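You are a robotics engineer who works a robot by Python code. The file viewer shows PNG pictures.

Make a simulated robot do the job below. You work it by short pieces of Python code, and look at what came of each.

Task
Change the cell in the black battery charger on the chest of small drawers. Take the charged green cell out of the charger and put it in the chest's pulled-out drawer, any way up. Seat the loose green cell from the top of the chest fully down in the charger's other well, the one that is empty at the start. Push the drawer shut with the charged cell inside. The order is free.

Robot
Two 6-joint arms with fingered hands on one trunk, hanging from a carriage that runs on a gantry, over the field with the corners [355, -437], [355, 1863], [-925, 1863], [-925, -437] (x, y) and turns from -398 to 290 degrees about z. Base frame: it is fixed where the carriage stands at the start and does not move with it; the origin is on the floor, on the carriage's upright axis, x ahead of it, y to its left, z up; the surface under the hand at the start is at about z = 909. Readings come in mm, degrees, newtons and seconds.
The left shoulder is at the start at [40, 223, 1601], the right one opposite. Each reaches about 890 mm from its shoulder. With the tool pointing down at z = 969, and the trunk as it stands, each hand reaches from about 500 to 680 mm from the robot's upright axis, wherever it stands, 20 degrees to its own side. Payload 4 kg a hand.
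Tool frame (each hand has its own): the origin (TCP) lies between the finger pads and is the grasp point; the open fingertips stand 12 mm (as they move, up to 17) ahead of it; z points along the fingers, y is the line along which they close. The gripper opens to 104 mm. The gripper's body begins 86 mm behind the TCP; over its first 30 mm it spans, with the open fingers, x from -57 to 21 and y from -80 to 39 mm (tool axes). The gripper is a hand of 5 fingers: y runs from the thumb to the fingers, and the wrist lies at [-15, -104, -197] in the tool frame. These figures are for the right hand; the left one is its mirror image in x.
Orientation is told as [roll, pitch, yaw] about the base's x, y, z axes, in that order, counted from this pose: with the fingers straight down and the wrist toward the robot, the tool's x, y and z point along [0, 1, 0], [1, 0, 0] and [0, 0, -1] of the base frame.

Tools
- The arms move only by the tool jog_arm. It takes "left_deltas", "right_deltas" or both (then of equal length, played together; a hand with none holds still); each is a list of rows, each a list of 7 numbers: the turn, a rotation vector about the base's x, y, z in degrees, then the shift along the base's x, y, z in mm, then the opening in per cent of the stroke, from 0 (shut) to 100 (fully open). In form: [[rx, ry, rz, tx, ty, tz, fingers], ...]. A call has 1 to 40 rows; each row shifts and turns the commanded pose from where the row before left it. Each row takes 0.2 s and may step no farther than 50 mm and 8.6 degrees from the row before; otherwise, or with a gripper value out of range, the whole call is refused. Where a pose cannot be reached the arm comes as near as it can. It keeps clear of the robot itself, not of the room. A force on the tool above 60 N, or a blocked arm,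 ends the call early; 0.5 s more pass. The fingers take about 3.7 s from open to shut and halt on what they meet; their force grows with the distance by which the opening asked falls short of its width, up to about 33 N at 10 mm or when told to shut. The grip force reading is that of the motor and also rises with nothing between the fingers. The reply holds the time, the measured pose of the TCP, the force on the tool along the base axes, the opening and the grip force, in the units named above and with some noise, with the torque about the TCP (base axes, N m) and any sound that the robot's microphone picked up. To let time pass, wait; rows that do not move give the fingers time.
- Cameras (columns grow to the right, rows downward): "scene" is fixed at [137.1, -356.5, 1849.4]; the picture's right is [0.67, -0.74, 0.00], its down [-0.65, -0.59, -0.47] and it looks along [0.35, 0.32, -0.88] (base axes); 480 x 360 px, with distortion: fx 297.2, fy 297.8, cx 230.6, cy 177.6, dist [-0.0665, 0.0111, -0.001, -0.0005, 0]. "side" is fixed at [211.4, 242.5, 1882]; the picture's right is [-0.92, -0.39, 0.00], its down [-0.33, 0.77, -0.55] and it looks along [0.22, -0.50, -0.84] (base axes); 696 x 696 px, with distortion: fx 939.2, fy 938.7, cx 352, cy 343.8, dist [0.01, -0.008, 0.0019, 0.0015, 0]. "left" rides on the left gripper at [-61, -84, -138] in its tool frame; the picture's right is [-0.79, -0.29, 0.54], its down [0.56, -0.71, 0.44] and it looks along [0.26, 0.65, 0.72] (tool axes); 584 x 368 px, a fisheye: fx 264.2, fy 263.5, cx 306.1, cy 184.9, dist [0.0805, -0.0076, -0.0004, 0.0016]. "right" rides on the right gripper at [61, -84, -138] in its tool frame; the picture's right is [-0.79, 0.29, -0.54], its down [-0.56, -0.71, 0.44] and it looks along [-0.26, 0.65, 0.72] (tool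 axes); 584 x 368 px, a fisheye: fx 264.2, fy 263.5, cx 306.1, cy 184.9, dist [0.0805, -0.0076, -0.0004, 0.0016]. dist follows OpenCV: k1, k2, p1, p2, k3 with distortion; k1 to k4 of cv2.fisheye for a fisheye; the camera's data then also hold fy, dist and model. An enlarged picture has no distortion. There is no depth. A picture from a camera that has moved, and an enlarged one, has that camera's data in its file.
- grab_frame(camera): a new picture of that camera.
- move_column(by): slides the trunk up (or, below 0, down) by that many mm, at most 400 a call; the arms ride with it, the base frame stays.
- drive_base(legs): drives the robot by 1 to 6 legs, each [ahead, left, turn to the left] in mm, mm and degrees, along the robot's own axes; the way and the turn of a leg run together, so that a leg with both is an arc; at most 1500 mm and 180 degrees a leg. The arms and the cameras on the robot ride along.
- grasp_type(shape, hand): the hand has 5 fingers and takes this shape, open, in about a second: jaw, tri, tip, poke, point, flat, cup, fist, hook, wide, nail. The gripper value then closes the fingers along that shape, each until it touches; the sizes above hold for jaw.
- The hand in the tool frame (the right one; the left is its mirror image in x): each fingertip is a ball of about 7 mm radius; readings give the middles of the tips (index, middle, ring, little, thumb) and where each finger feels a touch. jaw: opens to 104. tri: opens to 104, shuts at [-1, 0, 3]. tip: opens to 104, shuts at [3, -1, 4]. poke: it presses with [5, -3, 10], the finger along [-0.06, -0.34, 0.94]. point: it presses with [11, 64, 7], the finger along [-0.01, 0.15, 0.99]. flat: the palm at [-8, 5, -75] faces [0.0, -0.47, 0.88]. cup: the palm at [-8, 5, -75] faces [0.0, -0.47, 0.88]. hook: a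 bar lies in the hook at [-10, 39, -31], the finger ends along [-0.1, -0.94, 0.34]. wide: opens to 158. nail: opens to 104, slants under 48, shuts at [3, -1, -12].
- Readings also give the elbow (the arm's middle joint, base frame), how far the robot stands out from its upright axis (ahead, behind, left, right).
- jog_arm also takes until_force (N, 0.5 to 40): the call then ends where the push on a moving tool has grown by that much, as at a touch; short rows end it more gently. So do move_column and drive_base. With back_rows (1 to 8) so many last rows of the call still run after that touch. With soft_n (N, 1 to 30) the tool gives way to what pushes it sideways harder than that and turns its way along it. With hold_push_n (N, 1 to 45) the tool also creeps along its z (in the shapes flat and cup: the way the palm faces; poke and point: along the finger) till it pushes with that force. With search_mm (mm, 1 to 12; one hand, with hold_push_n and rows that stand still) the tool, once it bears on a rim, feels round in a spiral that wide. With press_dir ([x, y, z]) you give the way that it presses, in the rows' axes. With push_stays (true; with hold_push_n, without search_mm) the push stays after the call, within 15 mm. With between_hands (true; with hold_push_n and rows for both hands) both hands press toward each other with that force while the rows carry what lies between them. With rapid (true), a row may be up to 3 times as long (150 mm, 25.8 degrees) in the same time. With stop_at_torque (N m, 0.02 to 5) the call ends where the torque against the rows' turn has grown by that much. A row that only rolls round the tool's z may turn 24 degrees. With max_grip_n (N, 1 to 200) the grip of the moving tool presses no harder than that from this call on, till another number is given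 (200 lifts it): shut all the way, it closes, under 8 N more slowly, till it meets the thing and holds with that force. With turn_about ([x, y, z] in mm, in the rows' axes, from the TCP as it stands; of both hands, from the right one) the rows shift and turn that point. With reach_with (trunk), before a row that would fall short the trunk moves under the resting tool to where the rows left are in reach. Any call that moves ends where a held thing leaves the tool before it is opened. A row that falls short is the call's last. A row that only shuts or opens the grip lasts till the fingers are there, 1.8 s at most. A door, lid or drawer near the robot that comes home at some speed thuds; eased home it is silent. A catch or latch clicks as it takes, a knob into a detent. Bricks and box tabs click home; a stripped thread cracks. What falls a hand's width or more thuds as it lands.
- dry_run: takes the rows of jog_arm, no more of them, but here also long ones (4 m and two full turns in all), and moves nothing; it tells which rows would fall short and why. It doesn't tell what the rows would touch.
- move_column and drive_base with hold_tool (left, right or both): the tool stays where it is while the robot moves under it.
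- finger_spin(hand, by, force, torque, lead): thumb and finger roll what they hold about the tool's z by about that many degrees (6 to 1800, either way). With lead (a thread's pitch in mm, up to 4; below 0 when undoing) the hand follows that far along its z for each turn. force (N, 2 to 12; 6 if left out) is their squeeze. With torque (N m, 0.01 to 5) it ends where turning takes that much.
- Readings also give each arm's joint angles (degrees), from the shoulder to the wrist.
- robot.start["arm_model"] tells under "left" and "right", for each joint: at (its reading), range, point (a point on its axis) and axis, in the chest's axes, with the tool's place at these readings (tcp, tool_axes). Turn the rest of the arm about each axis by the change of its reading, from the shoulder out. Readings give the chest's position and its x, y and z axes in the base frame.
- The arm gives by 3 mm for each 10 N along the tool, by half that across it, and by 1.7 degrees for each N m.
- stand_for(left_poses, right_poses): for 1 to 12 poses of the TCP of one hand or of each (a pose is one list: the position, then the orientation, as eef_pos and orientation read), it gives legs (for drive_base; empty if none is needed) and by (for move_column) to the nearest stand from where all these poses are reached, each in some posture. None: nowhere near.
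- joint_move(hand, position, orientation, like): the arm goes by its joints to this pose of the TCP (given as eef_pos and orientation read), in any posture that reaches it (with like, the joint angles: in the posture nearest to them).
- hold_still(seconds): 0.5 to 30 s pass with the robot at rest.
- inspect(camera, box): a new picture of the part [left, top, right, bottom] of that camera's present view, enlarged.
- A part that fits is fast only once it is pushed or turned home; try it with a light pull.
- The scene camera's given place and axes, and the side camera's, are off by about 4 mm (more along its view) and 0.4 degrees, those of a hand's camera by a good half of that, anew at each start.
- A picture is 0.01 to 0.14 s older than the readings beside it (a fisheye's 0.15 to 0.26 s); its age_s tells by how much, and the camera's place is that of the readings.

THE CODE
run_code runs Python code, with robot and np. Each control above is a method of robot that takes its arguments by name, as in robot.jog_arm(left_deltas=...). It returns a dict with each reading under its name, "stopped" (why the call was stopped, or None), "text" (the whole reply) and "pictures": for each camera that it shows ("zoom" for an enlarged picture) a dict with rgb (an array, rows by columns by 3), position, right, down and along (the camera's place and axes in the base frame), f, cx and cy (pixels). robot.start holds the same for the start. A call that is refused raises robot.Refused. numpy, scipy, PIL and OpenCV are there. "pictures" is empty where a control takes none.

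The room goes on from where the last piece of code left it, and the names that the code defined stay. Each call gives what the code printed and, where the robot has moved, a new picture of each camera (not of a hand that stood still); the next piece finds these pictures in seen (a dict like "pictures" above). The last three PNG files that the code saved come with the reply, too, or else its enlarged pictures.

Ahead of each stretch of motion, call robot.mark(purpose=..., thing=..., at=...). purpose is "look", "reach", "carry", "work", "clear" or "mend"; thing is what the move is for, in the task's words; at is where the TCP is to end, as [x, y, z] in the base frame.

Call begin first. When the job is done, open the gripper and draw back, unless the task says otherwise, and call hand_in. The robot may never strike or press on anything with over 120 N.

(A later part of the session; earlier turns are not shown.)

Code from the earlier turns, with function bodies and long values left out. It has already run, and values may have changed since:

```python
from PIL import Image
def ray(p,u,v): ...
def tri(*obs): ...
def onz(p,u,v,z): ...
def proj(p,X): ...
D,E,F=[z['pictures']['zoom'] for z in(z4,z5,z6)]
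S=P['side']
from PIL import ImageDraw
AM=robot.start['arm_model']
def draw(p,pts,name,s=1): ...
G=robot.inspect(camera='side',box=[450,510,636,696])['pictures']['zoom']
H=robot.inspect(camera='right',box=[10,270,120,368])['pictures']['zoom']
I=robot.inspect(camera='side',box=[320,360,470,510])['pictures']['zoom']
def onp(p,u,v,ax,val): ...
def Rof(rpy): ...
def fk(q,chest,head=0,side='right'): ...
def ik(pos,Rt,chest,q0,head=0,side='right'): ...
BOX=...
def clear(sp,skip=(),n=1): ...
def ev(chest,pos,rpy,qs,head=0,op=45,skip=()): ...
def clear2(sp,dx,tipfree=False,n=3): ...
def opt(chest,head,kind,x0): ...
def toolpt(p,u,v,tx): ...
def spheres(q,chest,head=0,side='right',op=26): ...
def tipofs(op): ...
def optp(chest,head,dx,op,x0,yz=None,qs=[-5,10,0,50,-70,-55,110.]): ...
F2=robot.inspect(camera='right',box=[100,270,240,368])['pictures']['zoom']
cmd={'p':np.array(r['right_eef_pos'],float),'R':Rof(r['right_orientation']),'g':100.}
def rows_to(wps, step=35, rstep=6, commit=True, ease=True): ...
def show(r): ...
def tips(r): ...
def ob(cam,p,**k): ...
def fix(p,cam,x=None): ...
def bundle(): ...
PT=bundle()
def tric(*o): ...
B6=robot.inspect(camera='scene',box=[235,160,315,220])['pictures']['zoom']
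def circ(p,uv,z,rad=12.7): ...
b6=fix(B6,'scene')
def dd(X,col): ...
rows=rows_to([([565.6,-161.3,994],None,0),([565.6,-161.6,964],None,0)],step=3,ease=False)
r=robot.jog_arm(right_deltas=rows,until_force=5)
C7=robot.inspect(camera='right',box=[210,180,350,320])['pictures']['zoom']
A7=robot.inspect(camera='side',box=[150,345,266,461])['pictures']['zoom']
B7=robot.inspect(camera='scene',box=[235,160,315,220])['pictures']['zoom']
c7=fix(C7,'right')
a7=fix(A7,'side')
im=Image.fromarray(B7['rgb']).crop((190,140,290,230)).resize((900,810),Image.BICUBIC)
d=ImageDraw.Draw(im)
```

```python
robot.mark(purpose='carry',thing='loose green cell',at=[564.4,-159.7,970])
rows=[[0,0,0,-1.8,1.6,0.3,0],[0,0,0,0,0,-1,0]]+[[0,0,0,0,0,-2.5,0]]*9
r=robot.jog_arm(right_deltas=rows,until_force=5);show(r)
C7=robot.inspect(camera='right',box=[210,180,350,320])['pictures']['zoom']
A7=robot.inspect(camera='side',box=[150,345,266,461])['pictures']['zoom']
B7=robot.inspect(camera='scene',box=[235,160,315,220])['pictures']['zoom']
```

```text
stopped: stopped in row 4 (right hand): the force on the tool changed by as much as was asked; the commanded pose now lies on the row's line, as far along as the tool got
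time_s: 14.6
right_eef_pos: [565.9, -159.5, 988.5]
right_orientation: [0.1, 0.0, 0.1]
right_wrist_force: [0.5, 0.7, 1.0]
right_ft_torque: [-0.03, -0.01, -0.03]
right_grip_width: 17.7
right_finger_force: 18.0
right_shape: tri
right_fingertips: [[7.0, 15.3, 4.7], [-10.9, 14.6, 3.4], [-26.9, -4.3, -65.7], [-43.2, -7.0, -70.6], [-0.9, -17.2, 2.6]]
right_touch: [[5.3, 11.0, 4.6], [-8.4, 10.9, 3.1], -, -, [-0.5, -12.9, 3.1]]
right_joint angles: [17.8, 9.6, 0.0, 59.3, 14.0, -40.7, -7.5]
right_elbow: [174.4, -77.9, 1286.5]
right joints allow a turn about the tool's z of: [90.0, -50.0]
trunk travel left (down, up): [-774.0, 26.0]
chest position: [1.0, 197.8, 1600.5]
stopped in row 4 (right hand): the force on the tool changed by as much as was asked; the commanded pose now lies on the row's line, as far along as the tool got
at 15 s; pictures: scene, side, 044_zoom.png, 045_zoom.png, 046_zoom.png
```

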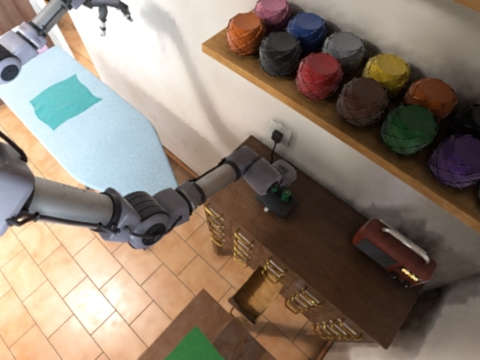

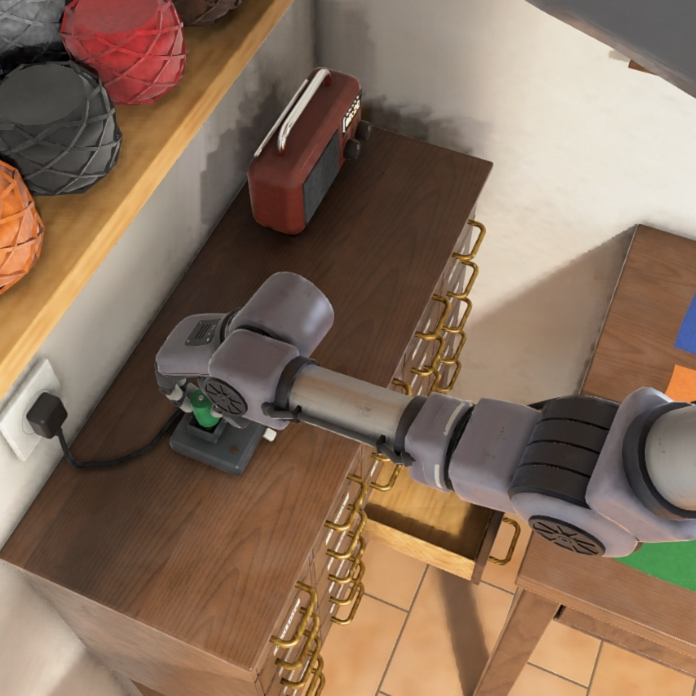

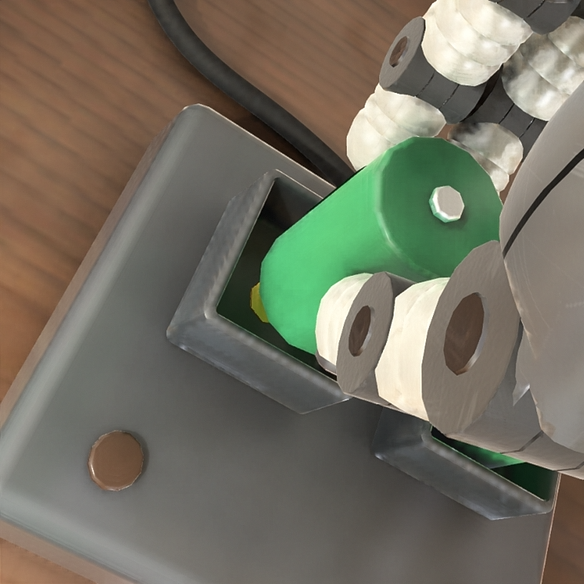

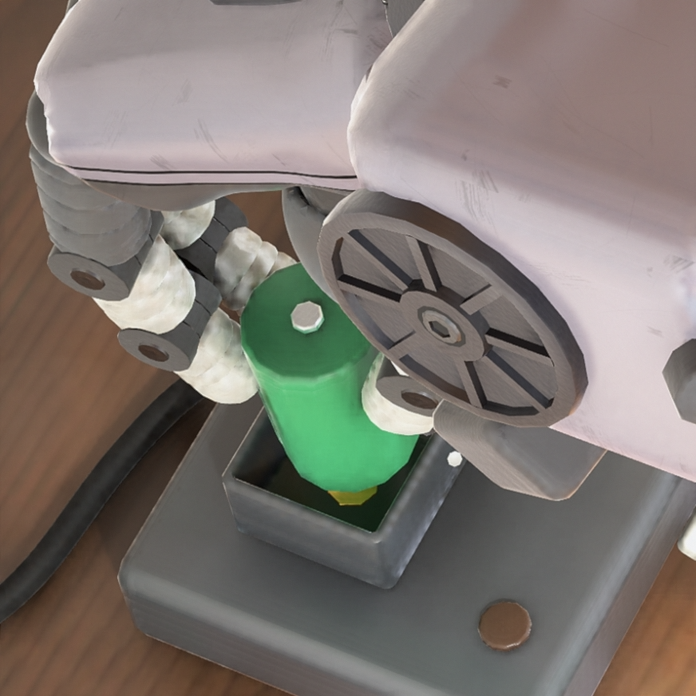

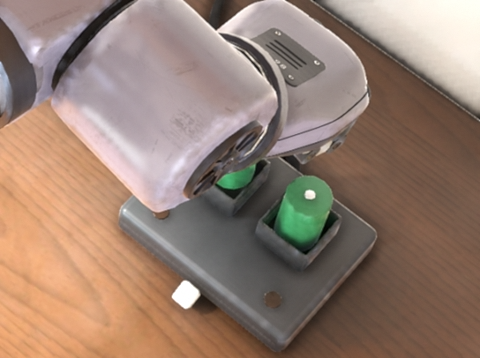

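```python
def greenmask(p):
    x=p['rgb'].astype(int);return ((x[...,1]-x[...,0]>35)&(x[...,1]-x[...,2]>20)&(x[...,1]>95)).astype(np.uint8)
def crop(p,box,name,s=4,pts=()):
    im=Image.fromarray(p['rgb']).crop(box).resize(((box[2]-box[0])*s,(box[3]-box[1])*s),Image.BICUBIC);d=ImageDraw.Draw(im)
    for X,col in pts:
        u,v=(proj(p,X)+.5-box[:2])*s;d.ellipse([u-2,v-2,u+2,v+2],fill=col)
    im.save(name)
ring=lambda c,col,rad=12.7:[([c[0]+rad*np.cos(a),c[1]+rad*np.sin(a),c[2]],col) for a in np.radians(np.arange(0,360,10))]
sq=lambda c,h,col:[([c[0]+h*a,c[1]+h*b,c[2]],col) for t in np.linspace(-1,1,9) for a,b in((t,1),(t,-1),(1,t),(-1,t))]
c7=fix(C7,'right');a7=fix(A7,'side');b7=fix(B7,'scene')
X=np.array([onz(c7,u,v,954.2) for u,v in[(276,169),(202,319),(357,396)]]);wc=(X[0]+X[2])/2;print(X,wc)
crop(c7,(170,120,520,420),'a.png',3,ring(wc,'red')+sq(wc,15,'yellow'))
crop(a7,(200,240,480,560),'b.png',3,ring([564.3,-163.8,954.2],'red')+sq([564.3,-163.8,954.2],15,'yellow')+ring([564.3,-163.8,1003.2],'cyan'))
crop(b7,(190,140,290,230),'c.png',9,ring([564.3,-163.2,954.2],'red')+sq([564.3,-163.2,954.2],15,'yellow'))
print(onz(a7,307,316,1004.5),onz(c7,448,202,1004.5))
```

```text
[[ 581.5 -146.2  954.2]
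 [ 547.8 -145.2  954.2]
 [ 549.5 -178.8  954.2]] [ 565.5 -162.5  954.2]
[ 562.9 -161.2 1004.5] [ 562.9 -159.1 1004.5]
at 15 s; pictures: a.png, b.png, c.png
```

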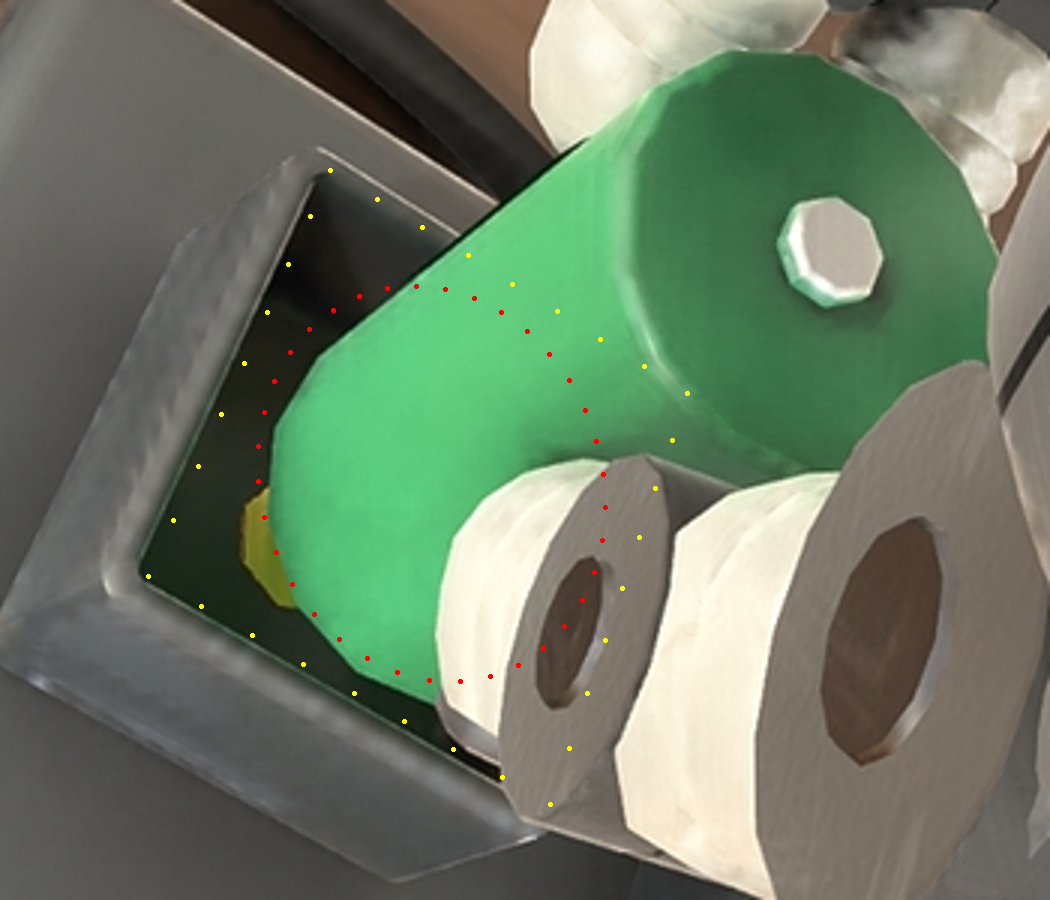

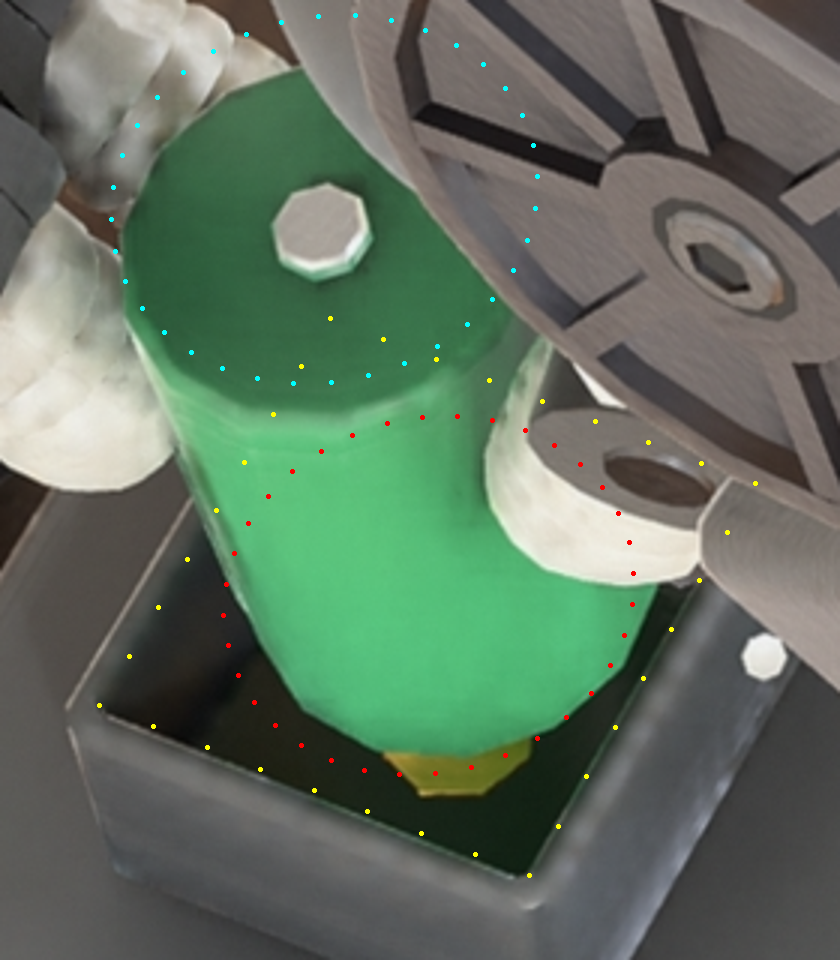

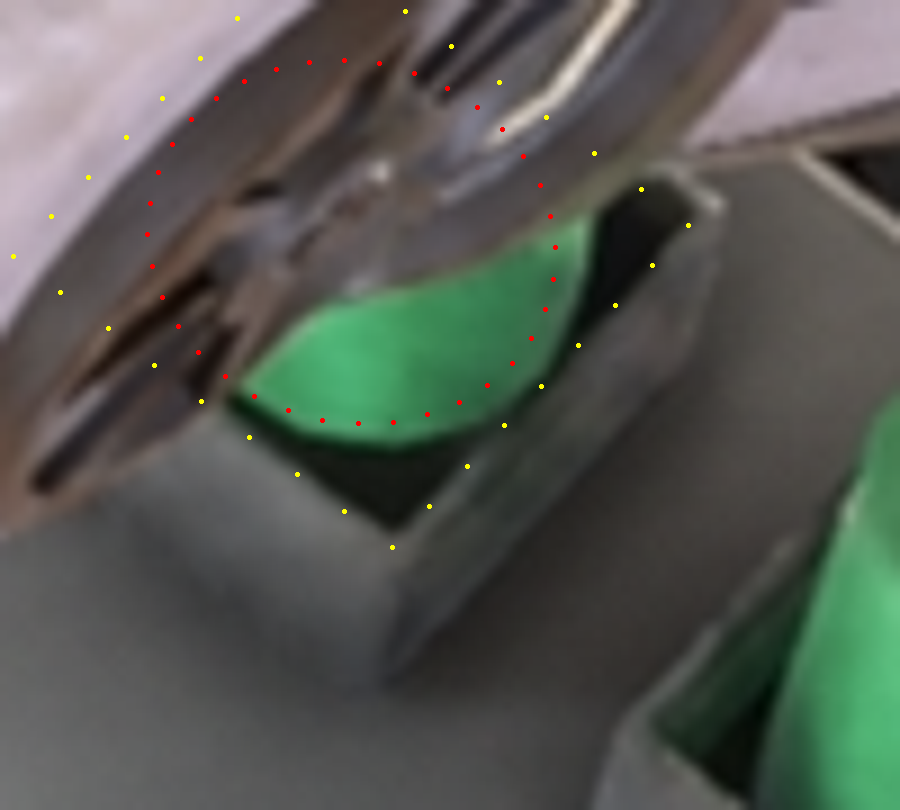

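```python
robot.mark(purpose='mend',thing='loose green cell',at=[564.6,-160.2,970])
rows=[[1,0,0,0,0,1.5,0],[3.5,0,0,0.8,-0.5,0.5,0],[0,0,0,0,0,-1,0]]+[[0,0,0,0,0,-2.5,0]]*10
r=robot.jog_arm(right_deltas=rows,until_force=5);show(r)
C7=robot.inspect(camera='right',box=[210,180,350,320])['pictures']['zoom']
A7=robot.inspect(camera='side',box=[150,345,266,461])['pictures']['zoom']
B7=robot.inspect(camera='scene',box=[235,160,315,220])['pictures']['zoom']
```

```text
stopped: stopped in row 12 (right hand): the force on the tool changed by as much as was asked; the commanded pose now lies on the row's line, as far along as the tool got
time_s: 17.6
right_eef_pos: [565.7, -161.5, 974.9]
right_orientation: [4.2, 0.1, 0.0]
right_wrist_force: [0.1, 1.1, 2.0]
right_ft_torque: [-0.02, -0.02, 0.02]
right_grip_width: 18.1
right_finger_force: 18.6
right_shape: tri
right_fingertips: [[7.0, 15.3, 4.7], [-10.9, 14.6, 3.4], [-26.9, -4.3, -65.7], [-43.2, -7.0, -70.6], [1.3, -16.8, 2.1]]
right_touch: [[4.6, 11.3, 3.6], [-8.2, 11.5, 2.5], -, -, [0.9, -13.3, 3.4]]
right_joint angles: [20.4, 11.0, 0.0, 53.4, 22.7, -38.5, -12.4]
right_elbow: [182.9, -91.6, 1293.9]
right joints allow a turn about the tool's z of: [80.0, -30.0]
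trunk travel left (down, up): [-774.0, 26.0]
chest position: [0.9, 197.8, 1600.5]
stopped in row 12 (right hand): the force on the tool changed by as much as was asked; the commanded pose now lies on the row's line, as far along as the tool got
at 18 s; pictures: scene, right, side, 049_zoom.png, 050_zoom.png, 051_zoom.png
```

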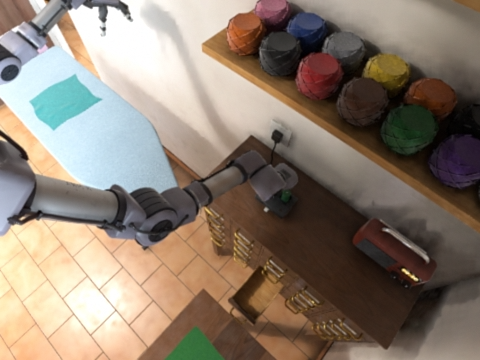

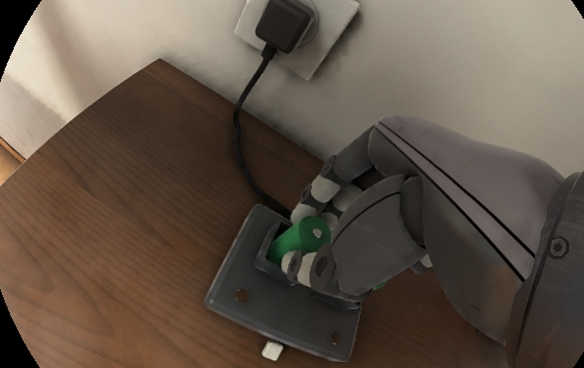

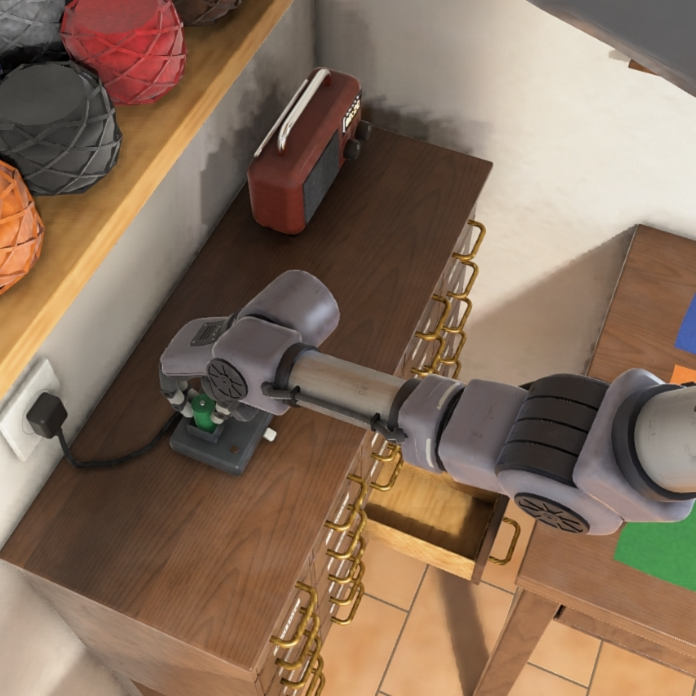

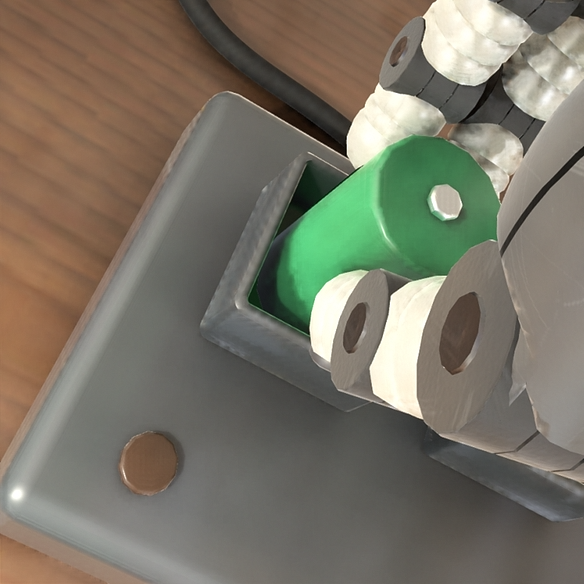

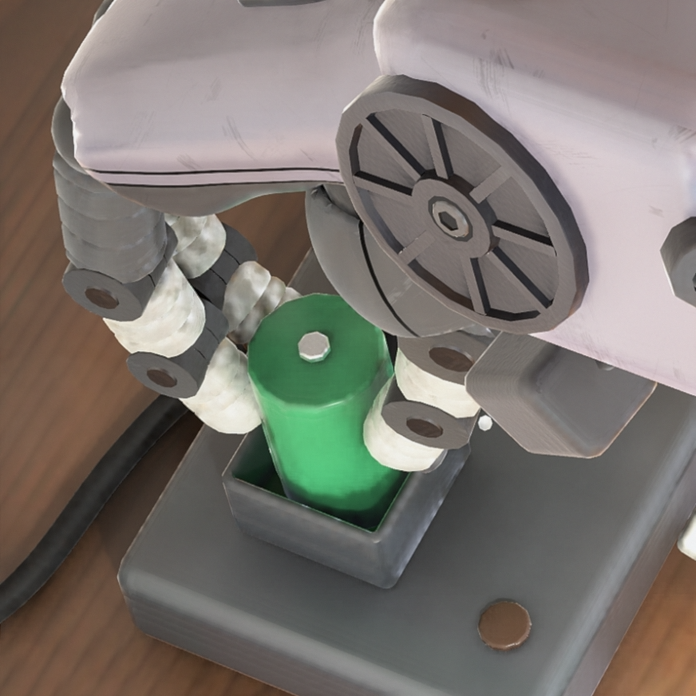

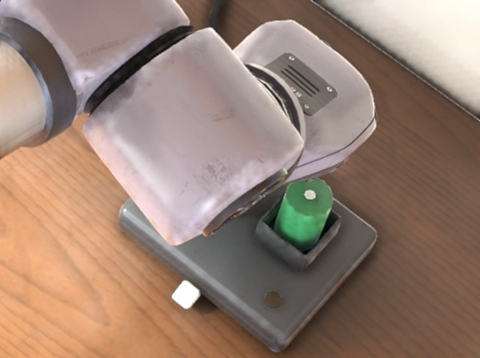

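```python
a7=fix(A7,'side');print('seated nub would be at',proj(a7,[564.3,-163.8,986.6]),'now (314,345)')
robot.mark(purpose='work',thing='loose green cell',at=[564.6,-160.5,970])
r=robot.jog_arm(right_deltas=[[0,0,0,0,0,-1.5,0]]*7,until_force=13);show(r)
C7=robot.inspect(camera='right',box=[210,180,350,320])['pictures']['zoom']
A7=robot.inspect(camera='side',box=[150,345,266,461])['pictures']['zoom']
```

```text
seated nub would be at [319.8 351.4] now (314,345)
stopped: stopped in row 7 (right hand): the force on the tool changed by as much as was asked; the commanded pose now lies on the row's line, as far along as the tool got
time_s: 19.4
right_eef_pos: [566.1, -162.1, 973.0]
right_orientation: [4.2, 0.0, 0.0]
right_wrist_force: [0.2, -0.2, 2.2]
right_ft_torque: [0.01, 0.0, 0.02]
right_grip_width: 18.9
right_finger_force: 18.5
right_shape: tri
right_fingertips: [[6.9, 13.8, 3.2], [-9.9, 14.1, 2.8], [-26.9, -4.3, -65.7], [-43.2, -7.0, -70.6], [-0.6, -18.4, 2.4]]
right_touch: [[4.5, 9.7, 2.7], [-8.3, 10.4, 3.0], -, -, [-0.5, -12.9, 2.9]]
right_joint angles: [20.4, 11.0, 0.0, 53.0, 22.9, -38.0, -12.6]
right_elbow: [182.9, -91.6, 1293.9]
right joints allow a turn about the tool's z of: [80.0, -30.0]
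trunk travel left (down, up): [-774.0, 26.0]
chest position: [1.0, 197.8, 1600.5]
stopped in row 7 (right hand): the force on the tool changed by as much as was asked; the commanded pose now lies on the row's line, as far along as the tool got
at 19 s; pictures: scene, side, 054_zoom.png, 055_zoom.png
```

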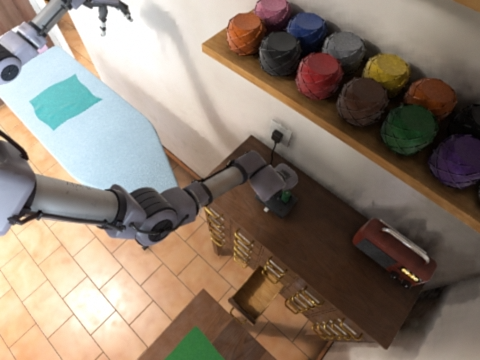

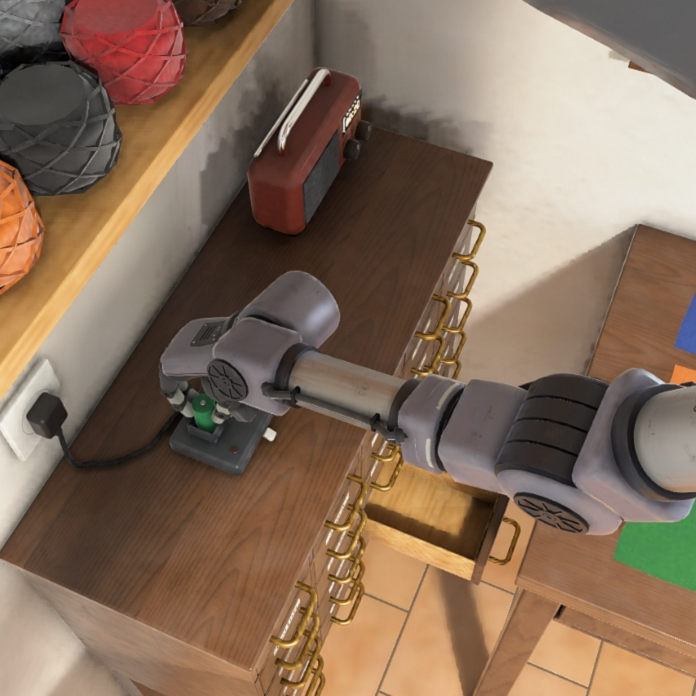

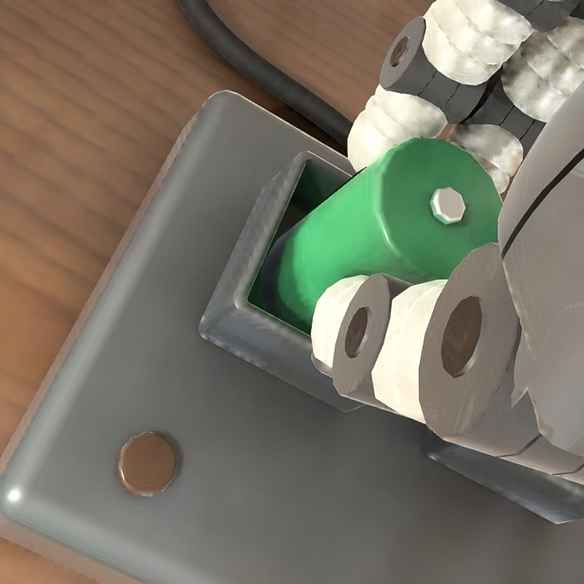

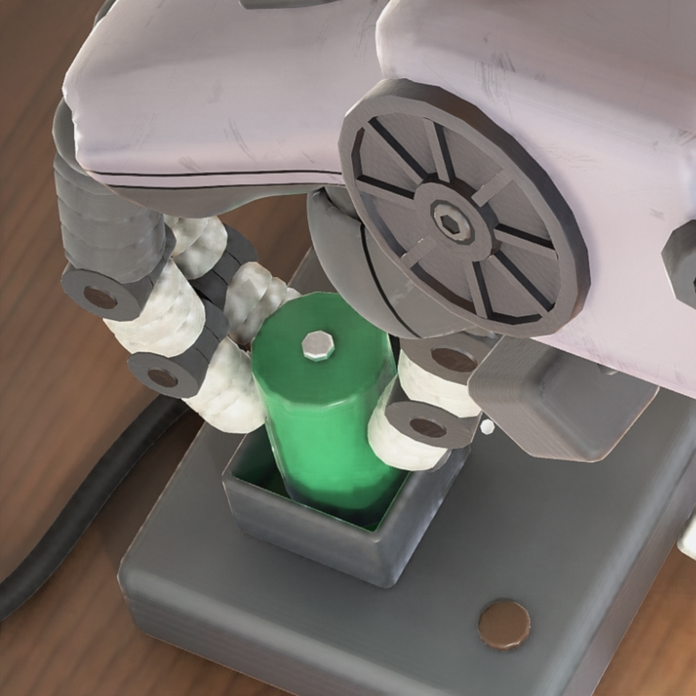

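```python
robot.mark(purpose='clear',thing='loose green cell',at=[564.6,-161,974])
r=robot.jog_arm(right_deltas=[[0,0,0,0,0,0,46]])
cmd.update(p=np.array([564.6,-160.6,973.0]),R=Rof([4.5,0,0]),g=46.)
robot.mark(purpose='reach',thing='charged green cell',at=[565,-211,975])
r=robot.jog_arm(right_deltas=rows_to([([564.8,-185,979],[2,0,0],46),([565,-211,975],[0,0,0],46)],step=16));show(r)
C8=robot.inspect(camera='right',box=[200,150,360,310])['pictures']['zoom']
A8=robot.inspect(camera='side',box=[160,335,276,451])['pictures']['zoom']
B8=robot.inspect(camera='scene',box=[235,160,315,220])['pictures']['zoom']
```

```text
stopped: None
time_s: 23.1
right_eef_pos: [565.1, -211.7, 973.7]
right_orientation: [-0.1, 0.3, 0.0]
right_wrist_force: [-0.7, -0.6, -0.2]
right_ft_torque: [0.0, 0.02, 0.01]
right_grip_width: 48.7
right_finger_force: 0.0
right_shape: tri
right_fingertips: [[7.9, 31.9, 2.8], [-10.4, 30.7, 3.2], [-26.5, -7.0, -55.8], [-42.8, -10.6, -61.7], [-0.6, -31.7, 3.4]]
right_joint angles: [22.3, 14.3, 0.0, 49.0, 23.7, -36.4, -15.9]
right_elbow: [195.3, -110.6, 1300.1]
right joints allow a turn about the tool's z of: [70.0, -30.0]
trunk travel left (down, up): [-774.0, 26.0]
chest position: [0.9, 197.9, 1600.6]
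at 23 s; pictures: scene, right, side, 059_zoom.png, 060_zoom.png, 061_zoom.png
```

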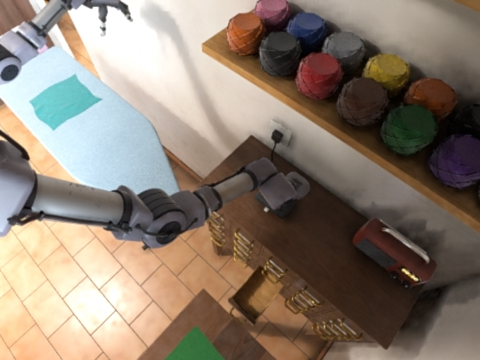

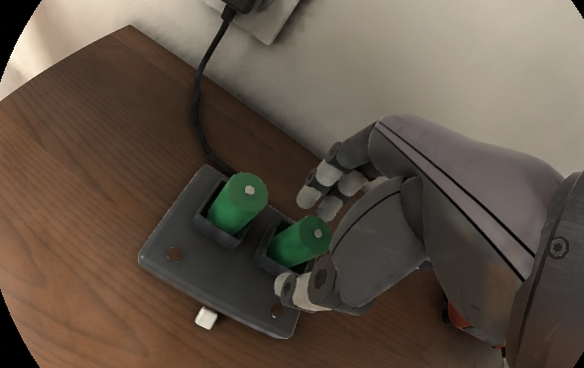

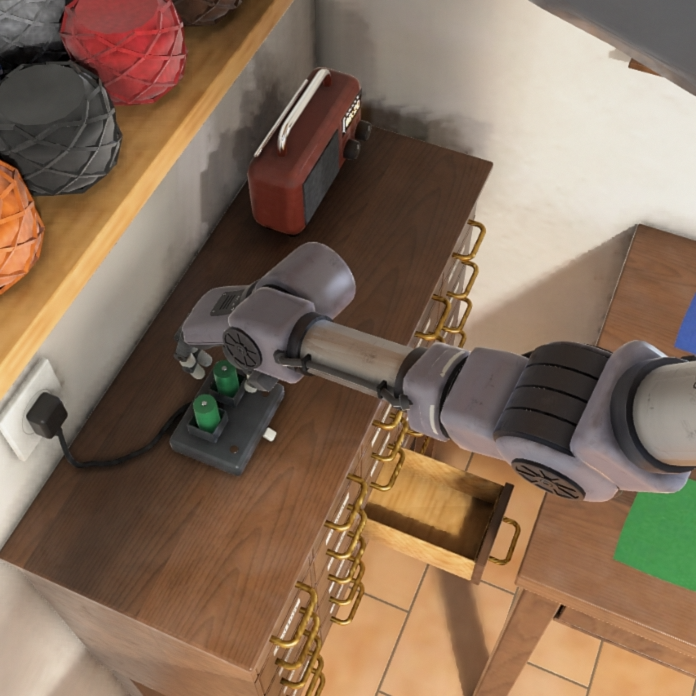

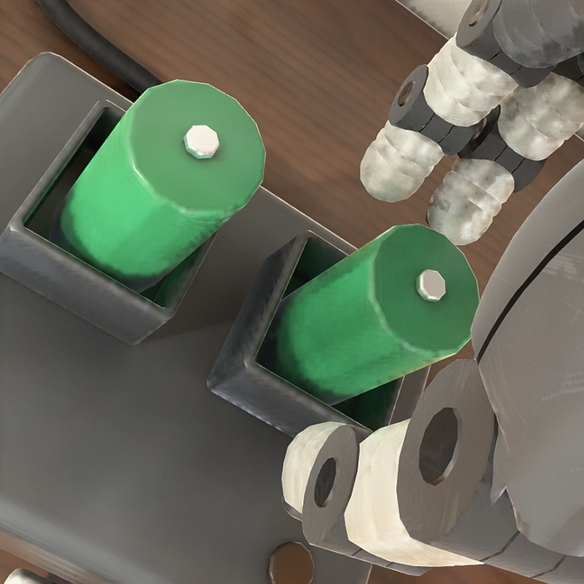

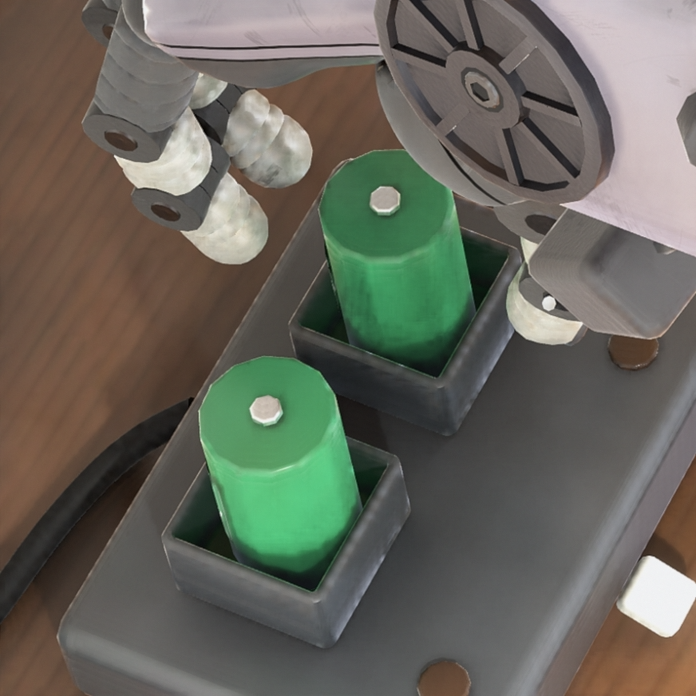

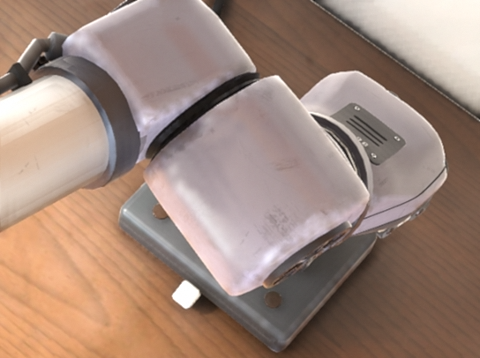

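```python
c8=fix(C8,'right');a8=fix(A8,'side')
print('new',onz(c8,202,140,986.6),onz(a8,265,409,986.6),'charged',onz(c8,432,284,986.6),onz(a8,385,199,986.6))
r=robot.jog_arm(right_deltas=[[0,0,0,0,0,0,0]],max_grip_n=18);cmd['g']=0;print(r['right_grip_width'],r['right_touch'],r['right_wrist_force'])
robot.mark(purpose='carry',thing='charged green cell',at=[300,-315,560])
r=robot.jog_arm(right_deltas=rows_to([([565,-211,1003],None,0)],step=5,ease=False),until_force=8);show(r)
A8=robot.inspect(camera='side',box=[160,335,276,451])['pictures']['zoom']
```

```text
new [ 564.2 -163.3  986.6] [ 563.7 -164.7  986.6] charged [ 565.3 -211.6  986.6] [ 564.4 -213.2  986.6]
20.4 [[5.1, 12.1, 4.5], [-7.8, 11.1, 3.5], None, None, [-0.9, -12.3, 2.5]] [0.0, 0.0, 0.4]
stopped: None
time_s: 27.0
right_eef_pos: [564.7, -211.3, 1000.8]
right_orientation: [-0.1, 0.3, 0.0]
right_wrist_force: [-1.0, -0.3, -0.2]
right_ft_torque: [0.0, -0.03, 0.04]
right_grip_width: 19.5
right_finger_force: 18.1
right_shape: tri
right_fingertips: [[7.4, 16.2, 3.0], [-10.1, 16.5, 4.1], [-26.6, -4.3, -66.3], [-42.7, -7.2, -71.1], [-0.5, -17.0, 2.0]]
right_touch: [[4.9, 12.1, 3.1], [-8.3, 12.1, 4.7], -, -, [-0.9, -12.1, 2.9]]
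right_joint angles: [19.3, 15.2, 0.0, 58.2, 21.8, -42.2, -11.9]
right_elbow: [178.6, -116.8, 1294.4]
right joints allow a turn about the tool's z of: [90.0, -40.0]
trunk travel left (down, up): [-774.0, 26.0]
chest position: [0.9, 197.8, 1600.6]
at 27 s; pictures: scene, right, side, 065_zoom.png
```

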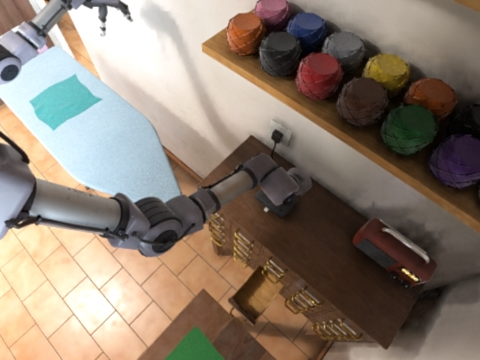

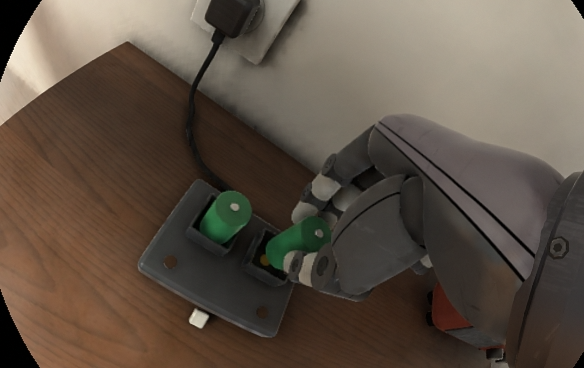

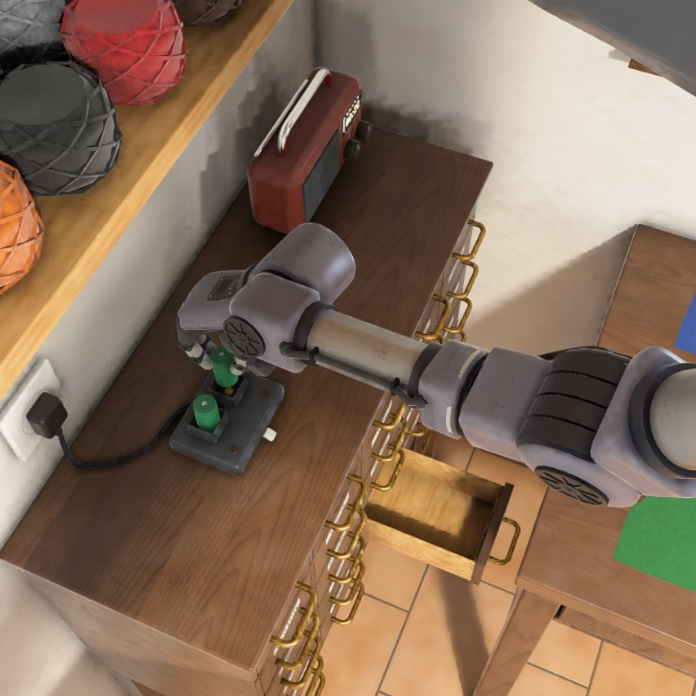

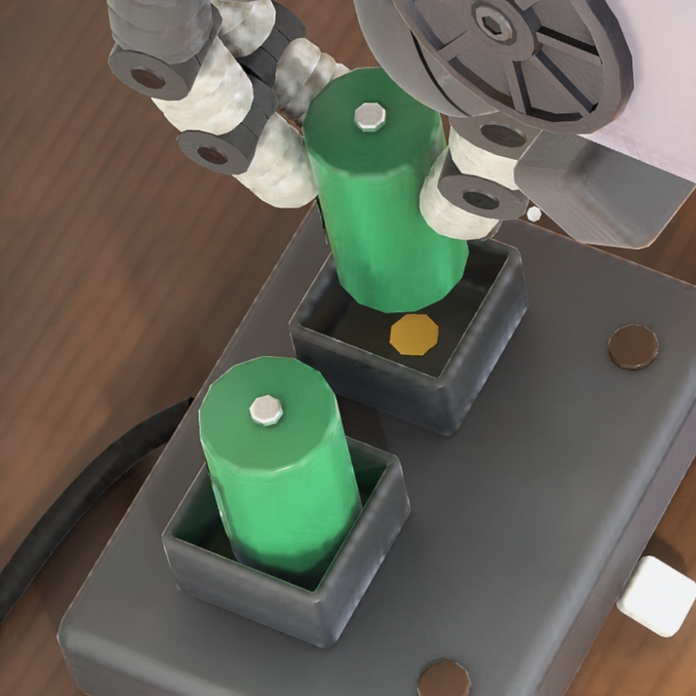

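```python
sc=fix(robot.grab_frame(camera='scene')['pictures']['scene'],'scene')
pts=[([x,198+y,z],c) for z,c in((1400,'red'),(1300,'yellow'),(1200,'lime'),(1100,'cyan')) for x,y in[(100*np.cos(a),140*np.sin(a)) for a in np.radians(np.arange(0,360,15))]]
crop(sc,(0,60,200,320),'a.png',4,pts)
for pos in([560,622,1330],[560,622,1380],[540,622,1400]):
    ql,e=ik(np.array(pos)-[0,0,360.],Rof([0,0,0]),[0,198,1241],AM['left']['at'],0,'left');print(pos,ql,round(e,1),clear(spheres(ql,[0,198,1241],0,'left',104),n=2))
f2=fix(F2,'right');Image.fromarray(F2['rgb']).save('b.png')
```

```text
[560, 622, 1330] [ 25.2  32.1   0.  105.7  31.4 -91.6   8.3] 0.0 [(32, 'upper', 'board'), (84, 'fing', 'wall')]
[560, 622, 1380] [ 30.9  33.3   0.  107.3  33.5 -98.4   9.5] 0.0 [(52, 'upper', 'board'), (84, 'fing', 'wall')]
[540, 622, 1400] [  29.6   37.7    0.   112.5   38.1 -100.5   13.8] 0.0 [(61, 'upper', 'board'), (104, 'fing', 'wall')]
at 27 s; pictures: a.png, b.png
```

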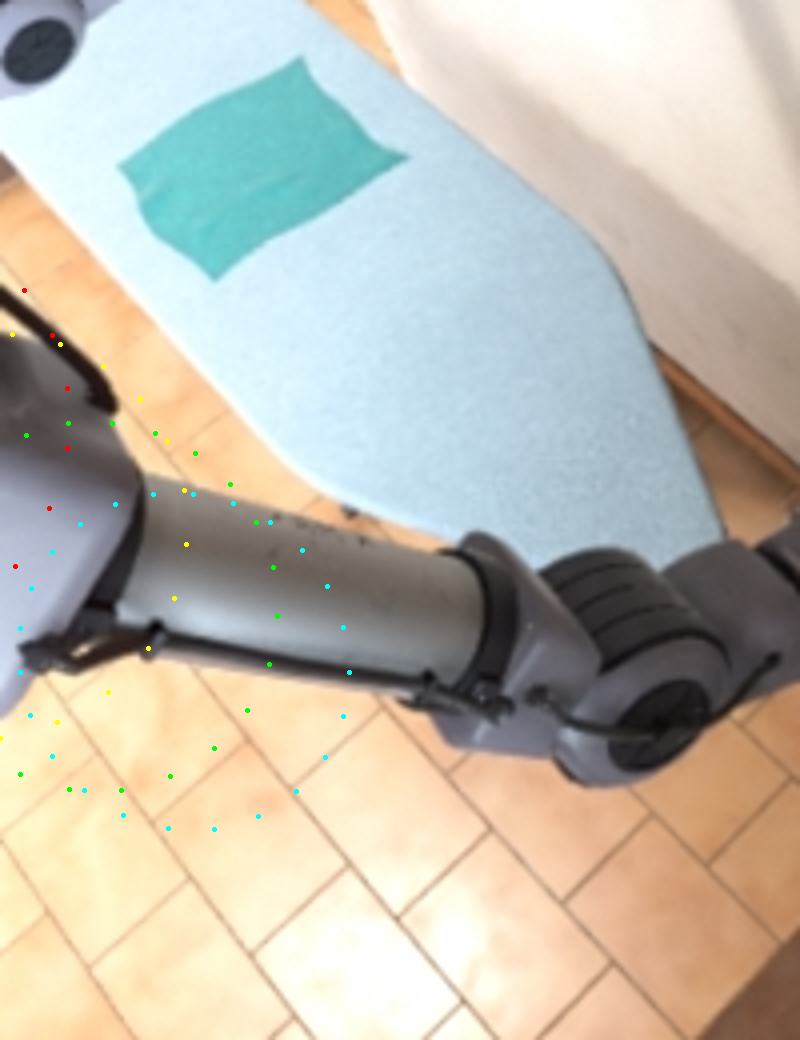

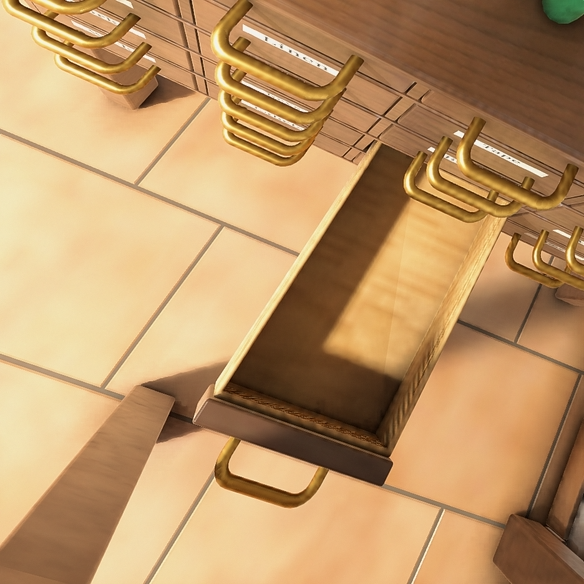

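```python
ob('right',F2,d1=(193,423),d2=(211,398),d3=(383,486),d4=(392,460))
ob('side',I,dh3=(234,577),dh2=(239,441),dh1=(245,288))
ob('right',F,dh3=(392,110),dh2=(388,81),dh1=(378,43))
ob('right',F2,dh3=(423,153),dh2=(447,140),dh1=(479,121))
ob('scene',E,dh1=(283,27))
PT=bundle()
for n,v in PT.items(): print(n,v)
d_,e_,f_,f2,g_,i_,h_=fix(D,'side'),fix(E,'scene'),fix(F,'right'),fix(F2,'right'),fix(G,'side'),fix(I,'side'),fix(H,'right')
print('table',tri((g_,255,242),(e_,6,159)),tri((g_,255,242),(e_,6,159),(h_,0,143)))
print('leg foot',onz(f2,141,385,0),onz(f2,175,397,0))
y1=PT['d1'][1]
print('front bottom',onp(d_,481,573,1,y1),'side',onp(d_,466,491,1,y1-4),onp(d_,450,556,1,y1-4),'floor',onp(d_,400,243,1,PT['d3'][1]+8))
print('bar',onz(i_,366,515,PT['dh3'][2]),onz(i_,392,222,PT['dh1'][2]),'open bar',tri((d_,608,432),(f2,258,493),(f_,218,402)))
s_=fix(S,'side');print('top edge',onz(s_,492,163,908),onz(s_,253,669,908))
```

```text
side [-4.41, -1.96, 6.03, 0.08, 0.07, -0.14]
scene [-0.02, -0.23, 4.56, 0.23, 0.0, 0.05]
right [-3.8, -0.37, 3.46, -0.08, 0.19, 0.37]
rms 0.5398441180471989
chg [ 564.4 -213.4  986.6]
con [ 564.3 -163.6  936.7]
d1 [ 226.4 -259.8  608.6]
d2 [ 238.5 -260.   606.5]
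d3 [ 226.3 -394.1  609.7]
d4 [ 239.2 -392.9  608.8]
dh1 [ 413.7 -293.9  833.7]
dh2 [ 413.5 -294.4  740.4]
dh3 [ 412.5 -293.9  649.4]
led1 [ 524.5 -148.8  936.5]
led2 [ 524.3 -228.   936.4]
loose [ 473.7 -291.5  957.9]
w1 [ 580.2 -147.4  954.2]
w2 [ 580.6 -180.3  954.4]
w3 [ 547.9 -180.3  953.9]
w4 [ 547.7 -147.7  954.2]
white [ 500.6 -188.3  921.2]
table (array([ 185. , -190.1,  800.4]), [0.7, 0.7]) (array([ 185.5, -190.9,  796.1]), [0.9, 1.9, 1.3])
leg foot [ 169.  -213.9    0. ] [ 168.6 -255.2    0. ]
front bottom [ 226.4 -259.8  530.5] side [ 242.7 -263.8  600.4] [ 241.  -263.8  524.6] floor [ 308.7 -386.1  536.4]
bar [ 384.7 -329.1  649.4] [ 385.6 -328.8  833.7] open bar (array([ 196.3, -328. ,  558.8]), [0.7, 1.6, 1.6])
top edge [ 405.2 -707.1  908. ] [403.9  51.6 908. ]
at 27 s; pictures: none, as the robot has not moved
```

```python
BOX.update(table=([-900,-800,755],[185,-189,799]),leg=([116,-260,0],[171,-209,760]),apron=([-900,-230,645],[168,-208,760]),apron2=([140,-780,680],[166,-208,760]),
 chest=([412,-700,300],[705,50,890]),top=([402,-706,880],[705,56,909]))
for j in range(-2,3):
    for i,z in enumerate([464,556,647,739,832]):
        if not(j==0 and i==1): BOX[f'h{j}_{i}']=([382,-366+145*j,z-7],[413,-289+145*j,z+7])
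BN=list(BOX);LO=np.array([BOX[k][0] for k in BN],float);HI=np.array([BOX[k][1] for k in BN],float)
def clear2(sp,dx,tipfree=False,n=3,nodrawer=False):
    ex={'front':([226+dx,-395,530],[239+dx,-259,609]),'hdl':([192+dx,-366,552],[226+dx,-289,563]),'s+':([239+dx,-269,524],[413,-262,602]),'s-':([239+dx,-392,524],[413,-385,602])}
    if dx>170: ex.pop('s+');ex.pop('s-')
    if nodrawer: ex={}
    names=BN+list(ex);lo=np.vstack([LO]+[ex[k][0] for k in ex]);hi=np.vstack([HI]+[ex[k][1] for k in ex])
    c=np.array([s[1] for s in sp])[:,None];r=np.array([s[2] for s in sp])[:,None]
    g=np.maximum(lo-c,c-hi);d=np.linalg.norm(np.maximum(g,0),axis=2)+np.minimum(g.max(2),0)-r
    if tipfree:
        for i,s in enumerate(sp):
            for k in('front','chest'):
                if s[0]=='tip': d[i,names.index(k)]=99
                elif s[0] in('fing',): d[i,names.index(k)]+=15
    o=[]
    for j in np.argsort(d.min(0))[:n]:
        i=d[:,j].argmin();o.append((round(float(d[i,j]),1),sp[i][0],names[j]))
    return o
for cz in(1240,1270,1300,1330):
  for pitch in(10,15,20,24):
    best=None
    for yaw in(-10,5,20,35):
      for x in(290,300,310,320):
        q,e=ik(np.array([x,-320,571.]),Rof([0,pitch,yaw]),[1,198,cz],[-4,29,0,60,44,-44,-21])
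        c=clear2(spheres(q,[1,198,cz],op=45),0,nodrawer=True,n=2)
        if e<1 and(best is None or c[0][0]>best[0][0][0]): best=(c,yaw,x,q,clear2(spheres(q,[1,198,cz],op=45),0,n=1))
    print(cz,pitch,best)
```

```text
1240 10 ([(14.1, 'cam', 'table'), (18.0, 'palm', 'h0_2')], 35, 300, array([ -9.7,  37.6,   0. ,  68.5,  69.4, -48.8, -64.9]), [(3.6, 'fing', 's+')])
1240 15 ([(12.7, 'palm', 'h0_2'), (15.7, 'fore', 'table')], 35, 300, array([ -8.3,  35.7,   0. ,  69.3,  60.2, -52.1, -59. ]), [(2.4, 'fing', 's+')])
1240 20 ([(13.8, 'fore', 'table'), (17.7, 'palm', 'h0_2')], 35, 290, array([ -8.5,  34.3,   0. ,  70.9,  52.6, -55.1, -54.1]), [(1.5, 'fing', 's+')])
1240 24 ([(13.9, 'palm', 'h0_2'), (15.6, 'fore', 'table')], 35, 290, array([ -6.7,  32.6,   0. ,  70.3,  46.6, -58.4, -51.5]), [(0.9, 'fing', 's+')])
1270 10 ([(14.1, 'cam', 'table'), (18.0, 'palm', 'h0_2')], 35, 300, array([ -3.8,  34.3,   0. ,  57.7,  70.5, -48.1, -73.3]), [(3.6, 'fing', 's+')])
1270 15 ([(17.5, 'palm', 'h0_2'), (17.6, 'fore', 'table')], 20, 300, array([ -5.9,  31.9,   0. ,  62.4,  55.3, -44.6, -47.6]), [(13.1, 'fing', 's+')])
1270 20 ([(17.7, 'fore', 'table'), (21.7, 'palm', 'h0_2')], 20, 290, array([ -5.4,  30.8,   0. ,  62.8,  48.6, -48.4, -43. ]), [(12.5, 'fing', 's+')])
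1270 24 ([(17.3, 'palm', 'h0_2'), (23.3, 'fore', 'table')], 20, 290, array([ -3.1,  29.5,   0. ,  61.1,  43.4, -51.9, -40.9]), [(12.2, 'fing', 's+')])
1300 10 ([(14.1, 'cam', 'table'), (18.0, 'palm', 'h0_2')], 35, 300, array([  4.8,  31.5,   0. ,  41.6,  73.5, -47.1, -85.4]), [(3.6, 'fing', 's+')])
1300 15 ([(17.5, 'palm', 'h0_2'), (23.4, 'wrist', 'table')], 20, 300, array([  0.6,  29.3,   0. ,  49.7,  58.3, -41.8, -57.2]), [(13.1, 'fing', 's+')])
1300 20 ([(23.8, 'fore', 'table'), (29.0, 'palm', 'h0_2')], 5, 290, array([ -1.2,  27.5,   0. ,  52.6,  44.5, -41.2, -31.9]), [(10.1, 'ring', 's-')])
1300 24 ([(25.0, 'fore', 'table'), (27.9, 'palm', 'h0_2')], -10, 290, array([  0.6,  26.2,   0. ,  50.5,  35.5, -43. , -12. ]), [(0.9, 'ring', 's-')])
1330 10 ([(14.8, 'palm', 'h0_2'), (14.9, 'wrist', 'table')], -10, 320, array([  5.2,  24.3,   0. ,  38. ,  50.7, -23.6, -30.2]), [(2.9, 'ring', 's-')])
1330 15 ([(18.5, 'palm', 'h0_2'), (23.4, 'wrist', 'table')], -10, 310, array([  6.5,  24.2,   0. ,  36.7,  45.4, -28.1, -26. ]), [(1.8, 'ring', 's-')])
1330 20 ([(25.8, 'wrist', 'table'), (29.0, 'palm', 'h0_2')], 5, 290, array([  8.5,  25.4,   0. ,  34. ,  50.3, -35.6, -45.1]), [(10.1, 'ring', 's-')])
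1330 24 ([(27.9, 'palm', 'h0_2'), (30.1, 'wrist', 'h0_4')], -10, 290, array([ 10.8,  24.1,   0. ,  30.6,  40. , -35.3, -23.8]), [(0.9, 'ring', 's-')])
at 27 s; pictures: none, as the robot has not moved
```

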